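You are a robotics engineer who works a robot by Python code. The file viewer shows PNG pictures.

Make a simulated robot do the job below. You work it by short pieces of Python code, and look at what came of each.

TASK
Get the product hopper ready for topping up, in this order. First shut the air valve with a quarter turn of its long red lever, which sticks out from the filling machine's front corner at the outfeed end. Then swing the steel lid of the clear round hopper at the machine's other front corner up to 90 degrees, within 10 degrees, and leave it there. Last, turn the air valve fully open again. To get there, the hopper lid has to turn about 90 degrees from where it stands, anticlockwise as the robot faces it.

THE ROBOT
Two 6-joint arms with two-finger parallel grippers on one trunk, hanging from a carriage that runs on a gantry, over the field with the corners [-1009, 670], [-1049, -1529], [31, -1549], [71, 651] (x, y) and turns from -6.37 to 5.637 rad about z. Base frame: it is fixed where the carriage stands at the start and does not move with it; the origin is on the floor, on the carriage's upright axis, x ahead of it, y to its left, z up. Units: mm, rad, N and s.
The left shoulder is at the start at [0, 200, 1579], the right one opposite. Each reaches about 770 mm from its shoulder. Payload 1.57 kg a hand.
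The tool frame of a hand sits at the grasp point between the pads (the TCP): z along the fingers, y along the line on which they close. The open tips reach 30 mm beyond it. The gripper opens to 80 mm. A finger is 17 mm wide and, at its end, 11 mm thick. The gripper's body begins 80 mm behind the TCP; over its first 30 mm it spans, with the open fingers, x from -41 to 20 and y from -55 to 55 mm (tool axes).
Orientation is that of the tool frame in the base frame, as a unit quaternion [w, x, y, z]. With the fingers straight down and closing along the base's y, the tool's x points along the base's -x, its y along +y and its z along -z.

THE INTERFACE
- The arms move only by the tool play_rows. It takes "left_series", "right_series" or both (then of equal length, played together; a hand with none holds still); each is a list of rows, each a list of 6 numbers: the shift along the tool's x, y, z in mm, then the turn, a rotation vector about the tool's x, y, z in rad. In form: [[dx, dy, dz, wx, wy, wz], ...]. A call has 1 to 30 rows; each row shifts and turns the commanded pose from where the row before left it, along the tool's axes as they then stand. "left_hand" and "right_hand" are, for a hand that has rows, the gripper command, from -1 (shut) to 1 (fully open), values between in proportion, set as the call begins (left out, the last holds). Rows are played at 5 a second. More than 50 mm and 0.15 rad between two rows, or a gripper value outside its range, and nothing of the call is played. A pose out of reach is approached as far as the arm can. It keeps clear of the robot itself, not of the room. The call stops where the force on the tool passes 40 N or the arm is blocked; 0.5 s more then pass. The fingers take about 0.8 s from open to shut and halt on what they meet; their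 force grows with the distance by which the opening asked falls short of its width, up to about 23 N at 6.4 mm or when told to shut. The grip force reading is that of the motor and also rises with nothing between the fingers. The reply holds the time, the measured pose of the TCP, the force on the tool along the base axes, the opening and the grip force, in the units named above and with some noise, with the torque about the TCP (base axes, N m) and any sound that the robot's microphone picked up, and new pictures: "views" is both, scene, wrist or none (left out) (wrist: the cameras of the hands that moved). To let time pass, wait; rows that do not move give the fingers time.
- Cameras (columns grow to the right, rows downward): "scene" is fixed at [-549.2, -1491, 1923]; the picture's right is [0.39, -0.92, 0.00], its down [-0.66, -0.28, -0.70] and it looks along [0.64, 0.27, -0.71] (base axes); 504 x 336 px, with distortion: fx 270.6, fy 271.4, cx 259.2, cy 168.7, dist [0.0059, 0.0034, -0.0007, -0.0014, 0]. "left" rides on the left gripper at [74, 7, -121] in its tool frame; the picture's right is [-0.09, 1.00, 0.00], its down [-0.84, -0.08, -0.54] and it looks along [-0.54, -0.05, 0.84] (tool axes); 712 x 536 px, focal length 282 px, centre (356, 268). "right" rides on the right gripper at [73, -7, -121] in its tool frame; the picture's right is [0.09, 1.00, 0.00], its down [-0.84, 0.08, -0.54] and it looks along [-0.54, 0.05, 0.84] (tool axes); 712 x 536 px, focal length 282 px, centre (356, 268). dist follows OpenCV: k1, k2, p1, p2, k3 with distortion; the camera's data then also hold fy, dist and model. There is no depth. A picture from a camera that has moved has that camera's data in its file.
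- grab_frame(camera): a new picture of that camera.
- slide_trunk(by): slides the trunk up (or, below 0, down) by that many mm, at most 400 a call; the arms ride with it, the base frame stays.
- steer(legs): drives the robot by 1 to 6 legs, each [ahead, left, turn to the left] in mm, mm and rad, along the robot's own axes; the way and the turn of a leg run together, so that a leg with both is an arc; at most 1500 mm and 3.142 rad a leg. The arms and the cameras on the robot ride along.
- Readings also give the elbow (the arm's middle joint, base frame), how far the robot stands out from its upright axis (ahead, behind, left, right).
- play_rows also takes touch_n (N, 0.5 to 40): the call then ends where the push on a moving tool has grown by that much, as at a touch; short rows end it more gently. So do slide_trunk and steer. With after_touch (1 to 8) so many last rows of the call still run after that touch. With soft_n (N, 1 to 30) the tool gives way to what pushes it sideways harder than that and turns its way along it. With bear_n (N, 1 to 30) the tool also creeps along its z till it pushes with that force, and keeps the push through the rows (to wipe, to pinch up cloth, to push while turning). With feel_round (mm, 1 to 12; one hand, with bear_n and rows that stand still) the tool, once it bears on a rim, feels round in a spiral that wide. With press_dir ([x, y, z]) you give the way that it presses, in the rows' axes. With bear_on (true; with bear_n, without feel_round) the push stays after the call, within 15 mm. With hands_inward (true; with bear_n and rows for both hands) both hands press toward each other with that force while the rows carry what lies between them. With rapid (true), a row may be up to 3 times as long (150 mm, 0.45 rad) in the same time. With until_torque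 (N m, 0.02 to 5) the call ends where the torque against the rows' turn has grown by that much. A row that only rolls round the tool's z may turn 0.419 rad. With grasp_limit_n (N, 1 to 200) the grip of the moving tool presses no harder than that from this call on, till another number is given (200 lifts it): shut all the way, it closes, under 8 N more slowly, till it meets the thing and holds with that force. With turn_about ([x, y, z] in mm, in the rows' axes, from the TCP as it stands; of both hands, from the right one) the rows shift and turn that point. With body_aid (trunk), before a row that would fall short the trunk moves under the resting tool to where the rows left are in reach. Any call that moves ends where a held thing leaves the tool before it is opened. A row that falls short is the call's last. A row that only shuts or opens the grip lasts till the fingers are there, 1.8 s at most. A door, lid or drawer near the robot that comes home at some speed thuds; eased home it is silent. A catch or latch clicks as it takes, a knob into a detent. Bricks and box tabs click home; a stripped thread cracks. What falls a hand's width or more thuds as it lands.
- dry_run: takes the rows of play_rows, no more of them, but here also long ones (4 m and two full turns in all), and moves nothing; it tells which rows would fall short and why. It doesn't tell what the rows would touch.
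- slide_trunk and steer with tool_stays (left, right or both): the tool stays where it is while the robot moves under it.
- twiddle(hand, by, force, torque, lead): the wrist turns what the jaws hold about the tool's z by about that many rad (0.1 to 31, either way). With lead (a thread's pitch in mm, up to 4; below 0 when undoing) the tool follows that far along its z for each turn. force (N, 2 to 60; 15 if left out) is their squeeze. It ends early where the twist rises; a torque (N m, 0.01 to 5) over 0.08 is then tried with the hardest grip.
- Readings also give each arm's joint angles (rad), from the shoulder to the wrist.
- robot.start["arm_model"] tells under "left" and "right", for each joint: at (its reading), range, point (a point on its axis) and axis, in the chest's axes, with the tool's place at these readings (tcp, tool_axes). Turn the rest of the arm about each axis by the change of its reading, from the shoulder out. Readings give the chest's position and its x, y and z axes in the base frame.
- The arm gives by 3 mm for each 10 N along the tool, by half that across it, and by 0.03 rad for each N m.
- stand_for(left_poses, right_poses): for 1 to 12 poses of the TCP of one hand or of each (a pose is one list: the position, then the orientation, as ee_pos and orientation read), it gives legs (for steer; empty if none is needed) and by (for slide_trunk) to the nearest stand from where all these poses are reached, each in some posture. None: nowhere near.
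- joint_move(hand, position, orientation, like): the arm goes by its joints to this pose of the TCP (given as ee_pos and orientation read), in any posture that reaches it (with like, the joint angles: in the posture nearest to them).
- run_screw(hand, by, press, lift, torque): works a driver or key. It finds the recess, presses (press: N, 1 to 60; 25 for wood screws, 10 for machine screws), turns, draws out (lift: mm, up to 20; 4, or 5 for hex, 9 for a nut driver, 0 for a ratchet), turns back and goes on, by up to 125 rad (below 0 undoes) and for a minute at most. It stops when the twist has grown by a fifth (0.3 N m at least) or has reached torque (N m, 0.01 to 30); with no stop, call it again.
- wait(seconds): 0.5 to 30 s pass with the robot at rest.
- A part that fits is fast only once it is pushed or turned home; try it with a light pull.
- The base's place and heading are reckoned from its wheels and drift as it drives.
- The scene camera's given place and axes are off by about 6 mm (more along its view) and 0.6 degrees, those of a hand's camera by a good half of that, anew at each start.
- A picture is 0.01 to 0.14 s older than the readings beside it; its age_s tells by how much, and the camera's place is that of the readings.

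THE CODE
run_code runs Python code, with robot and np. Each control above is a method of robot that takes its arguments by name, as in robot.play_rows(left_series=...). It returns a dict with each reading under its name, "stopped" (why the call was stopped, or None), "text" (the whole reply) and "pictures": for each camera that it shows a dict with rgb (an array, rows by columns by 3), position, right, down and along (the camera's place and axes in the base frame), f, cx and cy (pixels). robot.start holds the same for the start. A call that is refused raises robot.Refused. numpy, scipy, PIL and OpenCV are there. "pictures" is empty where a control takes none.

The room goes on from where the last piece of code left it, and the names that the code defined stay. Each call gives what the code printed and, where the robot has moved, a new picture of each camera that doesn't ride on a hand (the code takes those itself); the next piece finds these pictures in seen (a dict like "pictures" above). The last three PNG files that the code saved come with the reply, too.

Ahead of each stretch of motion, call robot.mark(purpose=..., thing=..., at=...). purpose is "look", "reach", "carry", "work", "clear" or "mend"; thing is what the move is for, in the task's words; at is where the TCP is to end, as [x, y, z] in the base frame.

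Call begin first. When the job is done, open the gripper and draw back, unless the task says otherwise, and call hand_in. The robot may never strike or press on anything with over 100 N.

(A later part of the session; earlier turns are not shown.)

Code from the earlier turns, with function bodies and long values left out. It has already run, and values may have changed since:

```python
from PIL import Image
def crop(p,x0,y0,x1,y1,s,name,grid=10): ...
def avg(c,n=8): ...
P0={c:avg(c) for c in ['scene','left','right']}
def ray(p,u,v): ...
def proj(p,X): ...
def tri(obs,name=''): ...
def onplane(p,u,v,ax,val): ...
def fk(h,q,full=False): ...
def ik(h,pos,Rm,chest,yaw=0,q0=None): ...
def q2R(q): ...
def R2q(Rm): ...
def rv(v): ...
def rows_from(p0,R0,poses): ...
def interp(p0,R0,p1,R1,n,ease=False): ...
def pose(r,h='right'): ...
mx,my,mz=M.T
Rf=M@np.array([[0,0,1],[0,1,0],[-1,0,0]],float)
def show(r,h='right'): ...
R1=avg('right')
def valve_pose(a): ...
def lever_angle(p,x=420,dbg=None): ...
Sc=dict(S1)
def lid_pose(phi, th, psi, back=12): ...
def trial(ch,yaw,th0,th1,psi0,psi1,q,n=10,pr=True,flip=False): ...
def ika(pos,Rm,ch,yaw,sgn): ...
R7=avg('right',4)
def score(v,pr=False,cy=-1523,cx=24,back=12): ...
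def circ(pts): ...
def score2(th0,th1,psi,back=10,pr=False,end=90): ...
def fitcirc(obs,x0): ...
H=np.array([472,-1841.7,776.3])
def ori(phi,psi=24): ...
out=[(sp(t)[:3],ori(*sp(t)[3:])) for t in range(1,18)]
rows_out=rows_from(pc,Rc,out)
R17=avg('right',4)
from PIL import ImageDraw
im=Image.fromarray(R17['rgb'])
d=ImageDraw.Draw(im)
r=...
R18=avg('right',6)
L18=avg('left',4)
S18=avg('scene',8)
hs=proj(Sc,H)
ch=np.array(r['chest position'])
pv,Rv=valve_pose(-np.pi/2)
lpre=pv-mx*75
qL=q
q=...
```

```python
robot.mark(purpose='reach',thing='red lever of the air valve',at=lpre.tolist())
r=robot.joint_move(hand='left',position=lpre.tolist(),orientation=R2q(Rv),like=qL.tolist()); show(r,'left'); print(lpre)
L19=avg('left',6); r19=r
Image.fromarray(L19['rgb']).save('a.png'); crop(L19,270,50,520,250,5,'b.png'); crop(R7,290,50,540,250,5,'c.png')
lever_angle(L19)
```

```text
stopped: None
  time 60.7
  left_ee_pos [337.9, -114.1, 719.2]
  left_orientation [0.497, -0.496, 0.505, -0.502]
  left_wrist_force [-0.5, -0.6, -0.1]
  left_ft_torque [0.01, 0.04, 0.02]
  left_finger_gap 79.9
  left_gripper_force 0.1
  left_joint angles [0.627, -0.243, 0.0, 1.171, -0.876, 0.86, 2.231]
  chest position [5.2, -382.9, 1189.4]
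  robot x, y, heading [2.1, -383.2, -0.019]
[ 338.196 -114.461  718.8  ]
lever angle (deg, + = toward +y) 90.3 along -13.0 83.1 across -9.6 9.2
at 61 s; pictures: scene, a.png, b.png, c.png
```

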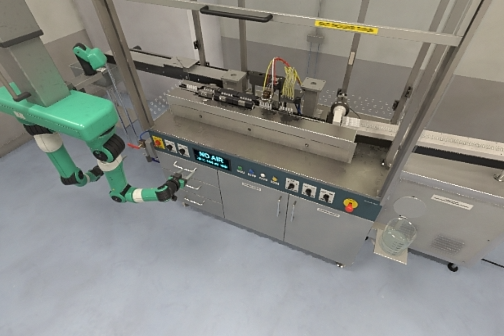

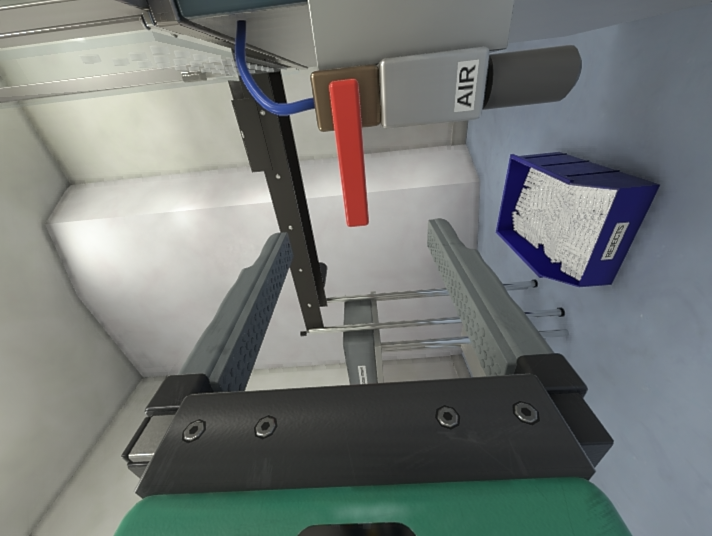

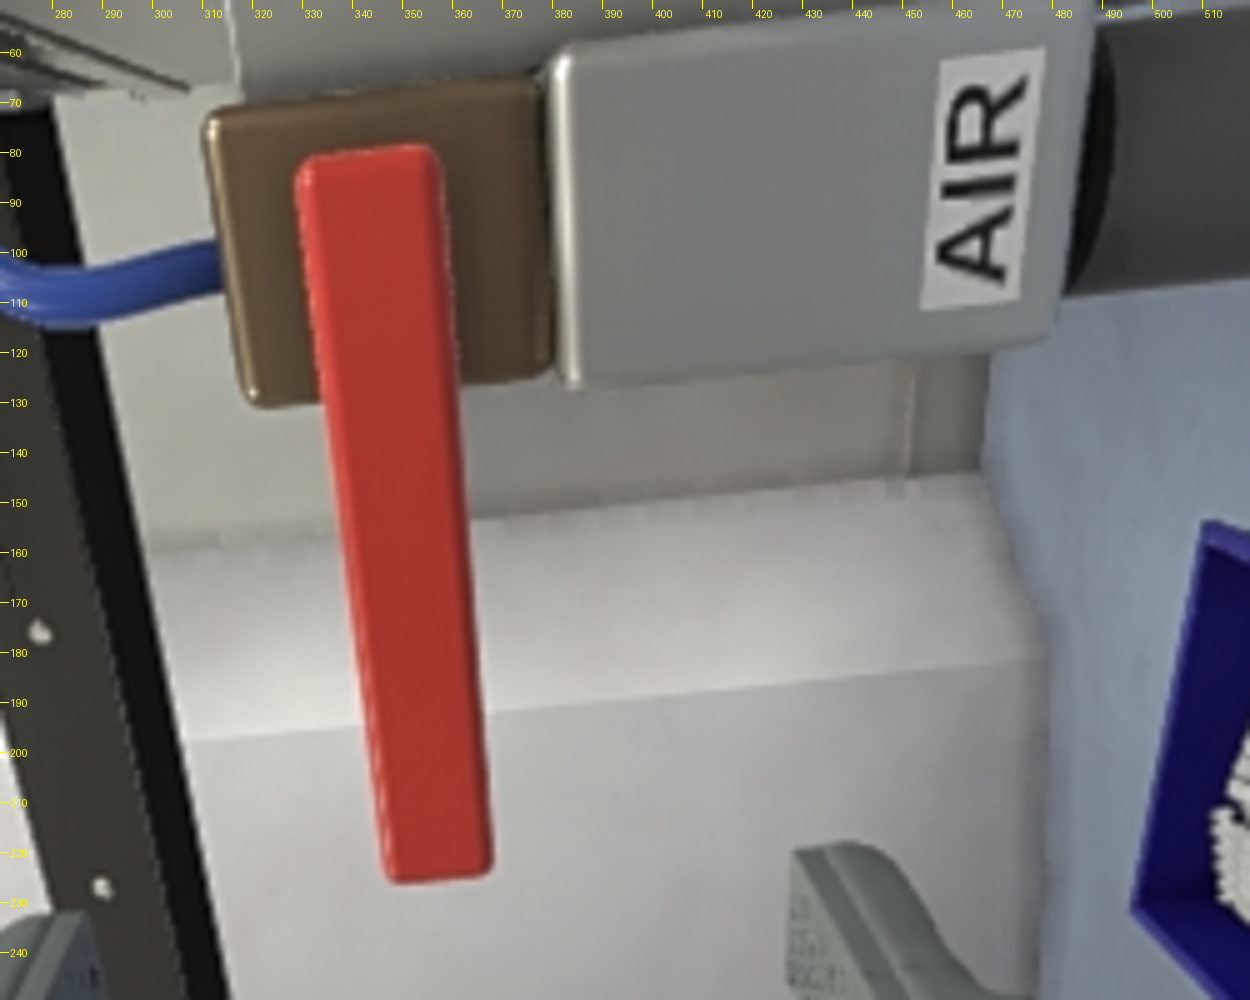

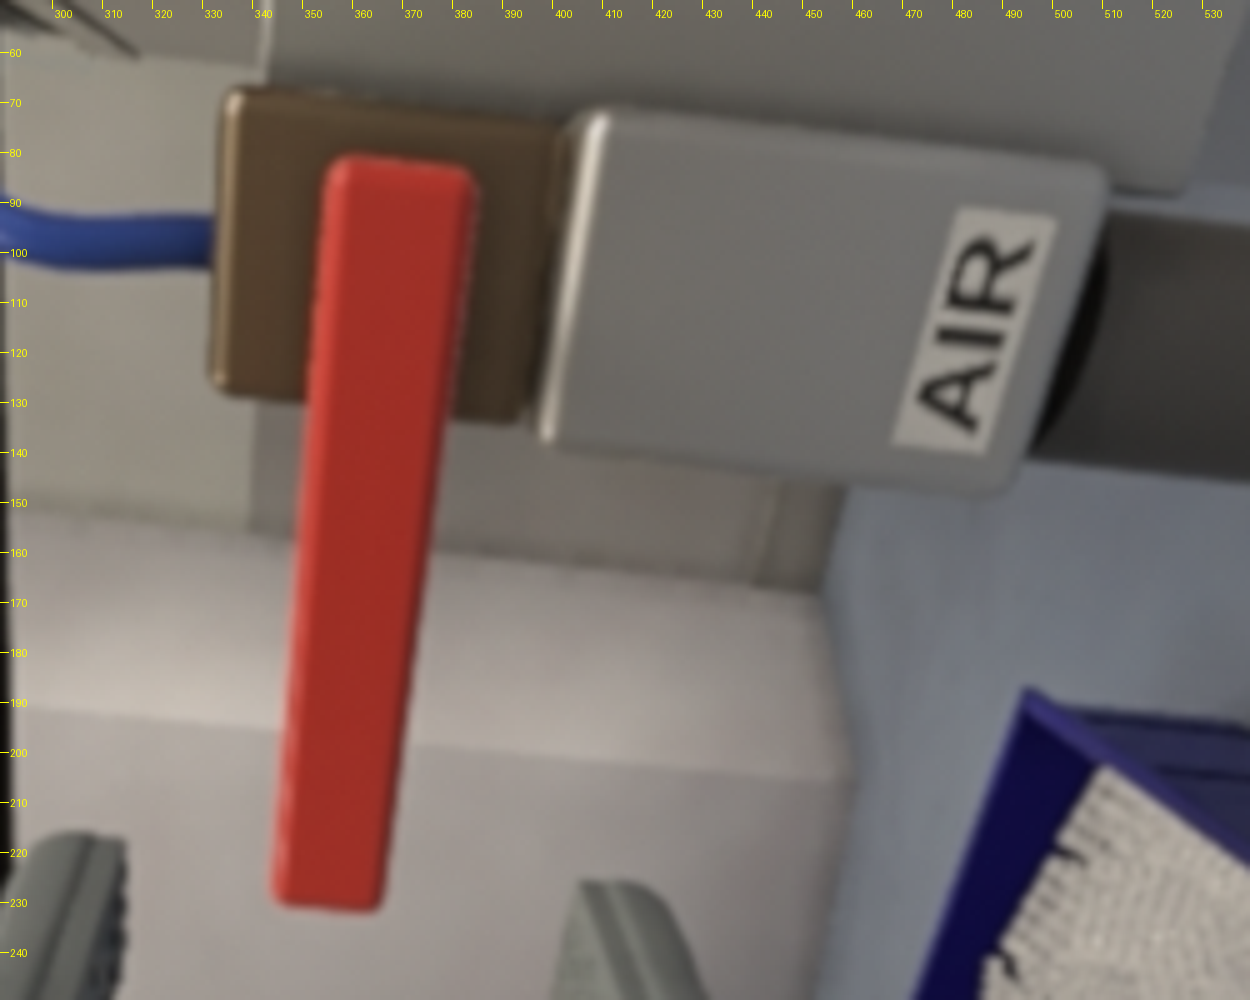

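```python
PIV=np.array([411,-182.3,719.3]); G=np.array([411,-182.3,785.])
pv,Rv=valve_pose(-np.pi/2)
robot.mark(purpose='reach',thing='red lever of the air valve',at=pv.tolist())
r=robot.play_rows(left_series=rows_from(lpre,Rv,interp(lpre,Rv,pv,Rv,6,True)),left_hand=0.1); show(r,'left')
L20=avg('left',4); lever_angle(L20)
if r['stopped'] is None and np.linalg.norm(r['left_wrist_force'])<4:
    r=robot.play_rows(left_series=[[0]*6],left_hand=-1); show(r,'left'); print(pv)
L21=avg('left',4); Image.fromarray(L21['rgb']).save('a.png')
```

```text
stopped: None
  time 62.5
  left_ee_pos [411.4, -117.4, 718.1]
  left_orientation [0.496, -0.496, 0.505, -0.502]
  left_wrist_force [0.1, 0.0, -0.4]
  left_ft_torque [-0.03, 0.02, -0.01]
  left_finger_gap 44.1
  left_gripper_force 0.0
  left_joint angles [0.398, -0.035, 0.0, 0.969, -0.613, 0.733, 2.049]
  chest position [5.1, -382.8, 1189.4]
  robot x, y, heading [2.1, -383.2, -0.019]
 > left joints allow a turn about the tool's z of: [5.061, -0.873]
lever angle (deg, + = toward +y) 90.0 along -11.8 84.4 across -9.6 8.5
stopped: None
  time 63.2
  left_ee_pos [411.5, -116.2, 720.0]
  left_orientation [0.496, -0.496, 0.504, -0.503]
  left_wrist_force [-1.0, -0.8, 3.7]
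  left_ft_torque [-0.03, -0.02, 0.0]
  left_finger_gap 17.8
  left_gripper_force 22.3
  left_joint angles [0.398, -0.037, 0.0, 0.974, -0.614, 0.731, 2.053]
  chest position [5.2, -382.8, 1189.4]
  robot x, y, heading [2.1, -383.2, -0.019]
 > left joints allow a turn about the tool's z of: [5.061, -0.873]
[ 412.183 -116.611  719.3  ]
at 63 s; pictures: scene, a.png
```

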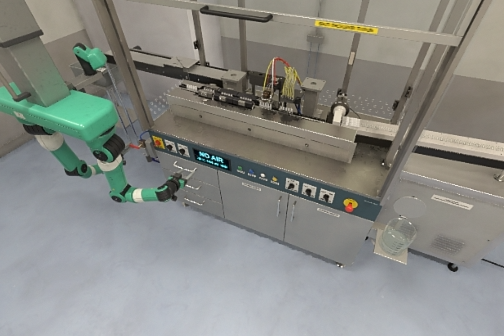

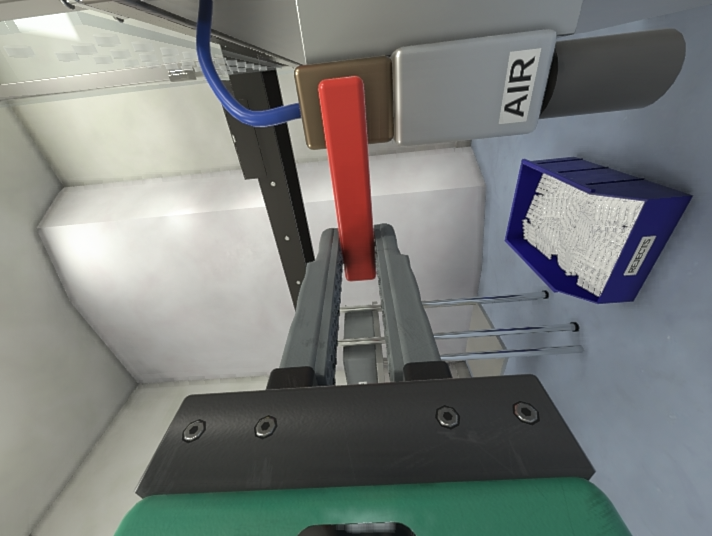

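```python
robot.mark(purpose='work',thing='red lever of the air valve',at=G.tolist())
angs=[-1.54,-1.48]+list(np.linspace(-1.39,-0.15,14))+[-0.08,-0.03,0.0,0.02,0.035]
r=robot.play_rows(left_series=rows_from(pv,Rv,[valve_pose(a) for a in angs])); show(r,'left'); print(valve_pose(angs[-1])[0])
L22=avg('left',4); lever_angle(L22); Image.fromarray(L22['rgb']).save('a.png')
```

```text
stopped: None
  time 67.9
  left_ee_pos [410.8, -183.8, 786.5]
  left_orientation [0.708, 0.014, 0.706, 0.002]
  left_wrist_force [-1.0, 3.1, 3.7]
  left_ft_torque [-0.5, -0.04, 0.04]
  left_finger_gap 17.8
  left_gripper_force 22.9
  left_joint angles [0.038, -0.234, 0.0, 1.506, -0.122, 0.302, 0.094]
  chest position [5.9, -382.1, 1188.9]
  robot x, y, heading [2.1, -383.1, -0.019]
 > left joints allow a turn about the tool's z of: [3.142, -2.967]
[ 410.959 -184.599  784.96 ]
lever angle (deg, + = toward +y) 0.2 along -8.0 85.6 across -11.1 7.2
at 68 s; pictures: scene, a.png
```

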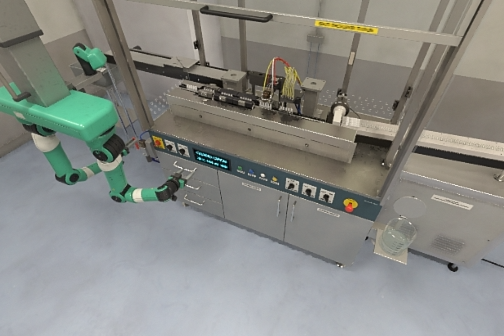

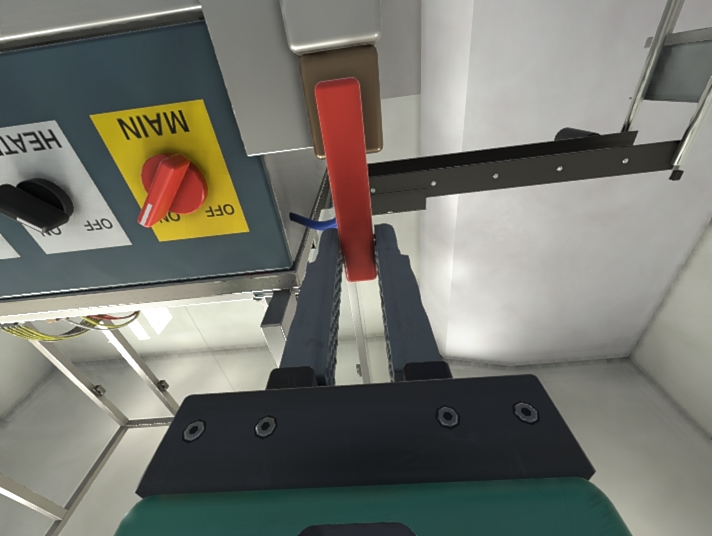

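```python
pc,Rc=valve_pose(0.035); pb=pc-mx*100
robot.mark(purpose='clear',thing='red lever of the air valve',at=pb.tolist())
r=robot.play_rows(left_series=rows_from(pc,Rc,[(pc,Rc)]*3+interp(pc,Rc,pb,Rf,6,True)),left_hand=1); show(r,'left')
L23=avg('left',4); lever_angle(L23); Image.fromarray(L23['rgb'][::-1,::-1]).save('a.png')
R23=avg('right',4); Image.fromarray(R23['rgb'][::-1,::-1]).save('b.png')
S23=avg('scene',8); Image.fromarray(np.vstack([P0['scene']['rgb'][110:280,110:450],S23['rgb'][110:280,110:450]])).resize((1360,1360),Image.BICUBIC).save('c.png')
```

```text
stopped: None
  time 71.1
  left_ee_pos [310.6, -185.4, 787.5]
  left_orientation [0.707, 0.008, 0.707, -0.004]
  left_wrist_force [-1.2, 0.3, 0.1]
  left_ft_torque [-0.02, 0.0, 0.01]
  left_finger_gap 80.1
  left_gripper_force 0.2
  left_joint angles [0.045, -0.531, 0.0, 1.691, -0.106, 0.412, 0.093]
  chest position [3.9, -382.5, 1189.9]
  robot x, y, heading [2.1, -383.2, -0.019]
 > left joints allow a turn about the tool's z of: [3.142, -2.967]
lever angle (deg, + = toward +y) 0.1 along -7.8 87.2 across -11.0 8.1
at 71 s; pictures: scene, a.png, b.png, c.png
```

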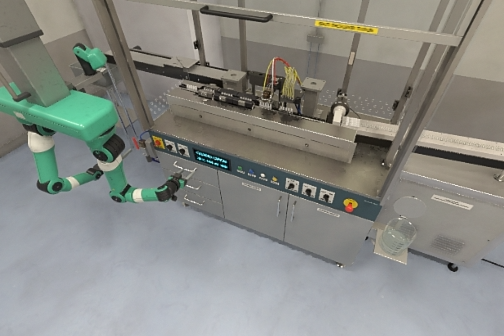

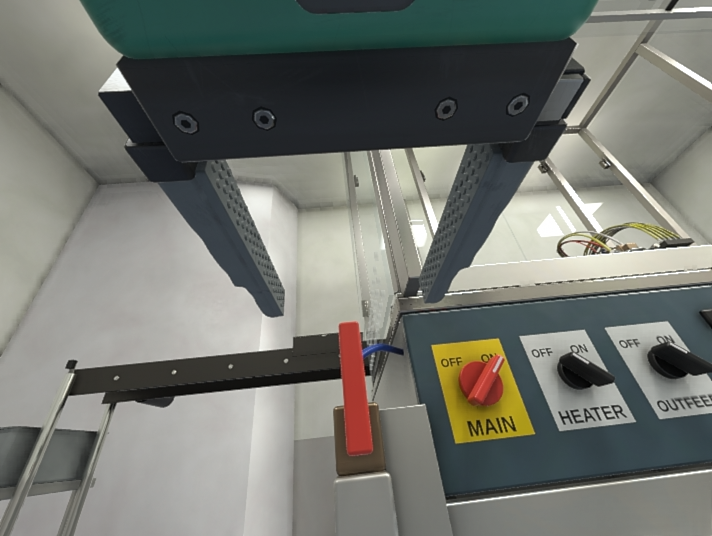

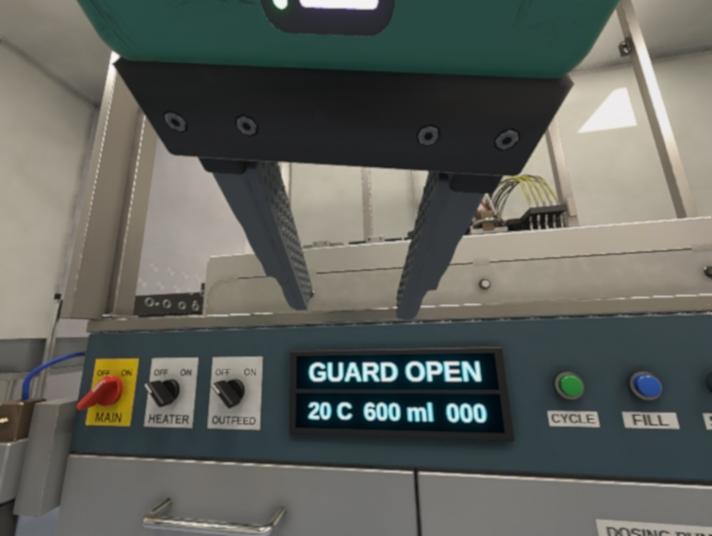

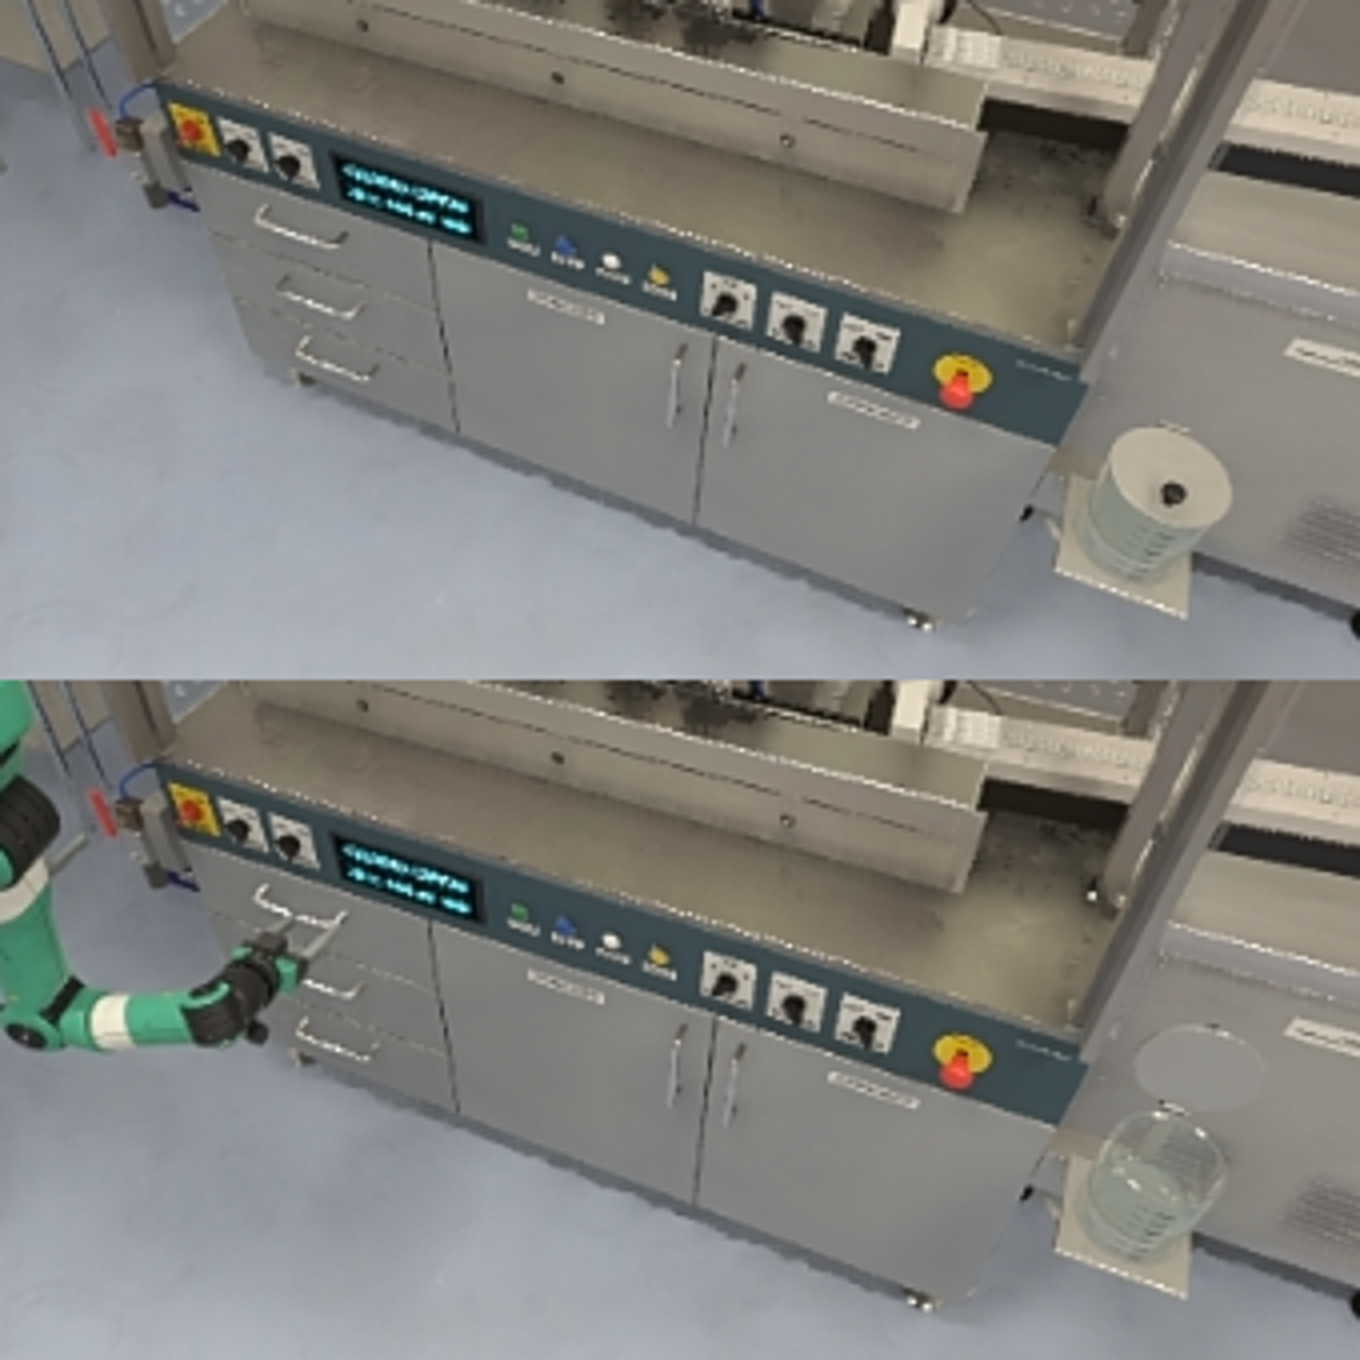

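Request:
hand_in()

```text
Handed in.
```

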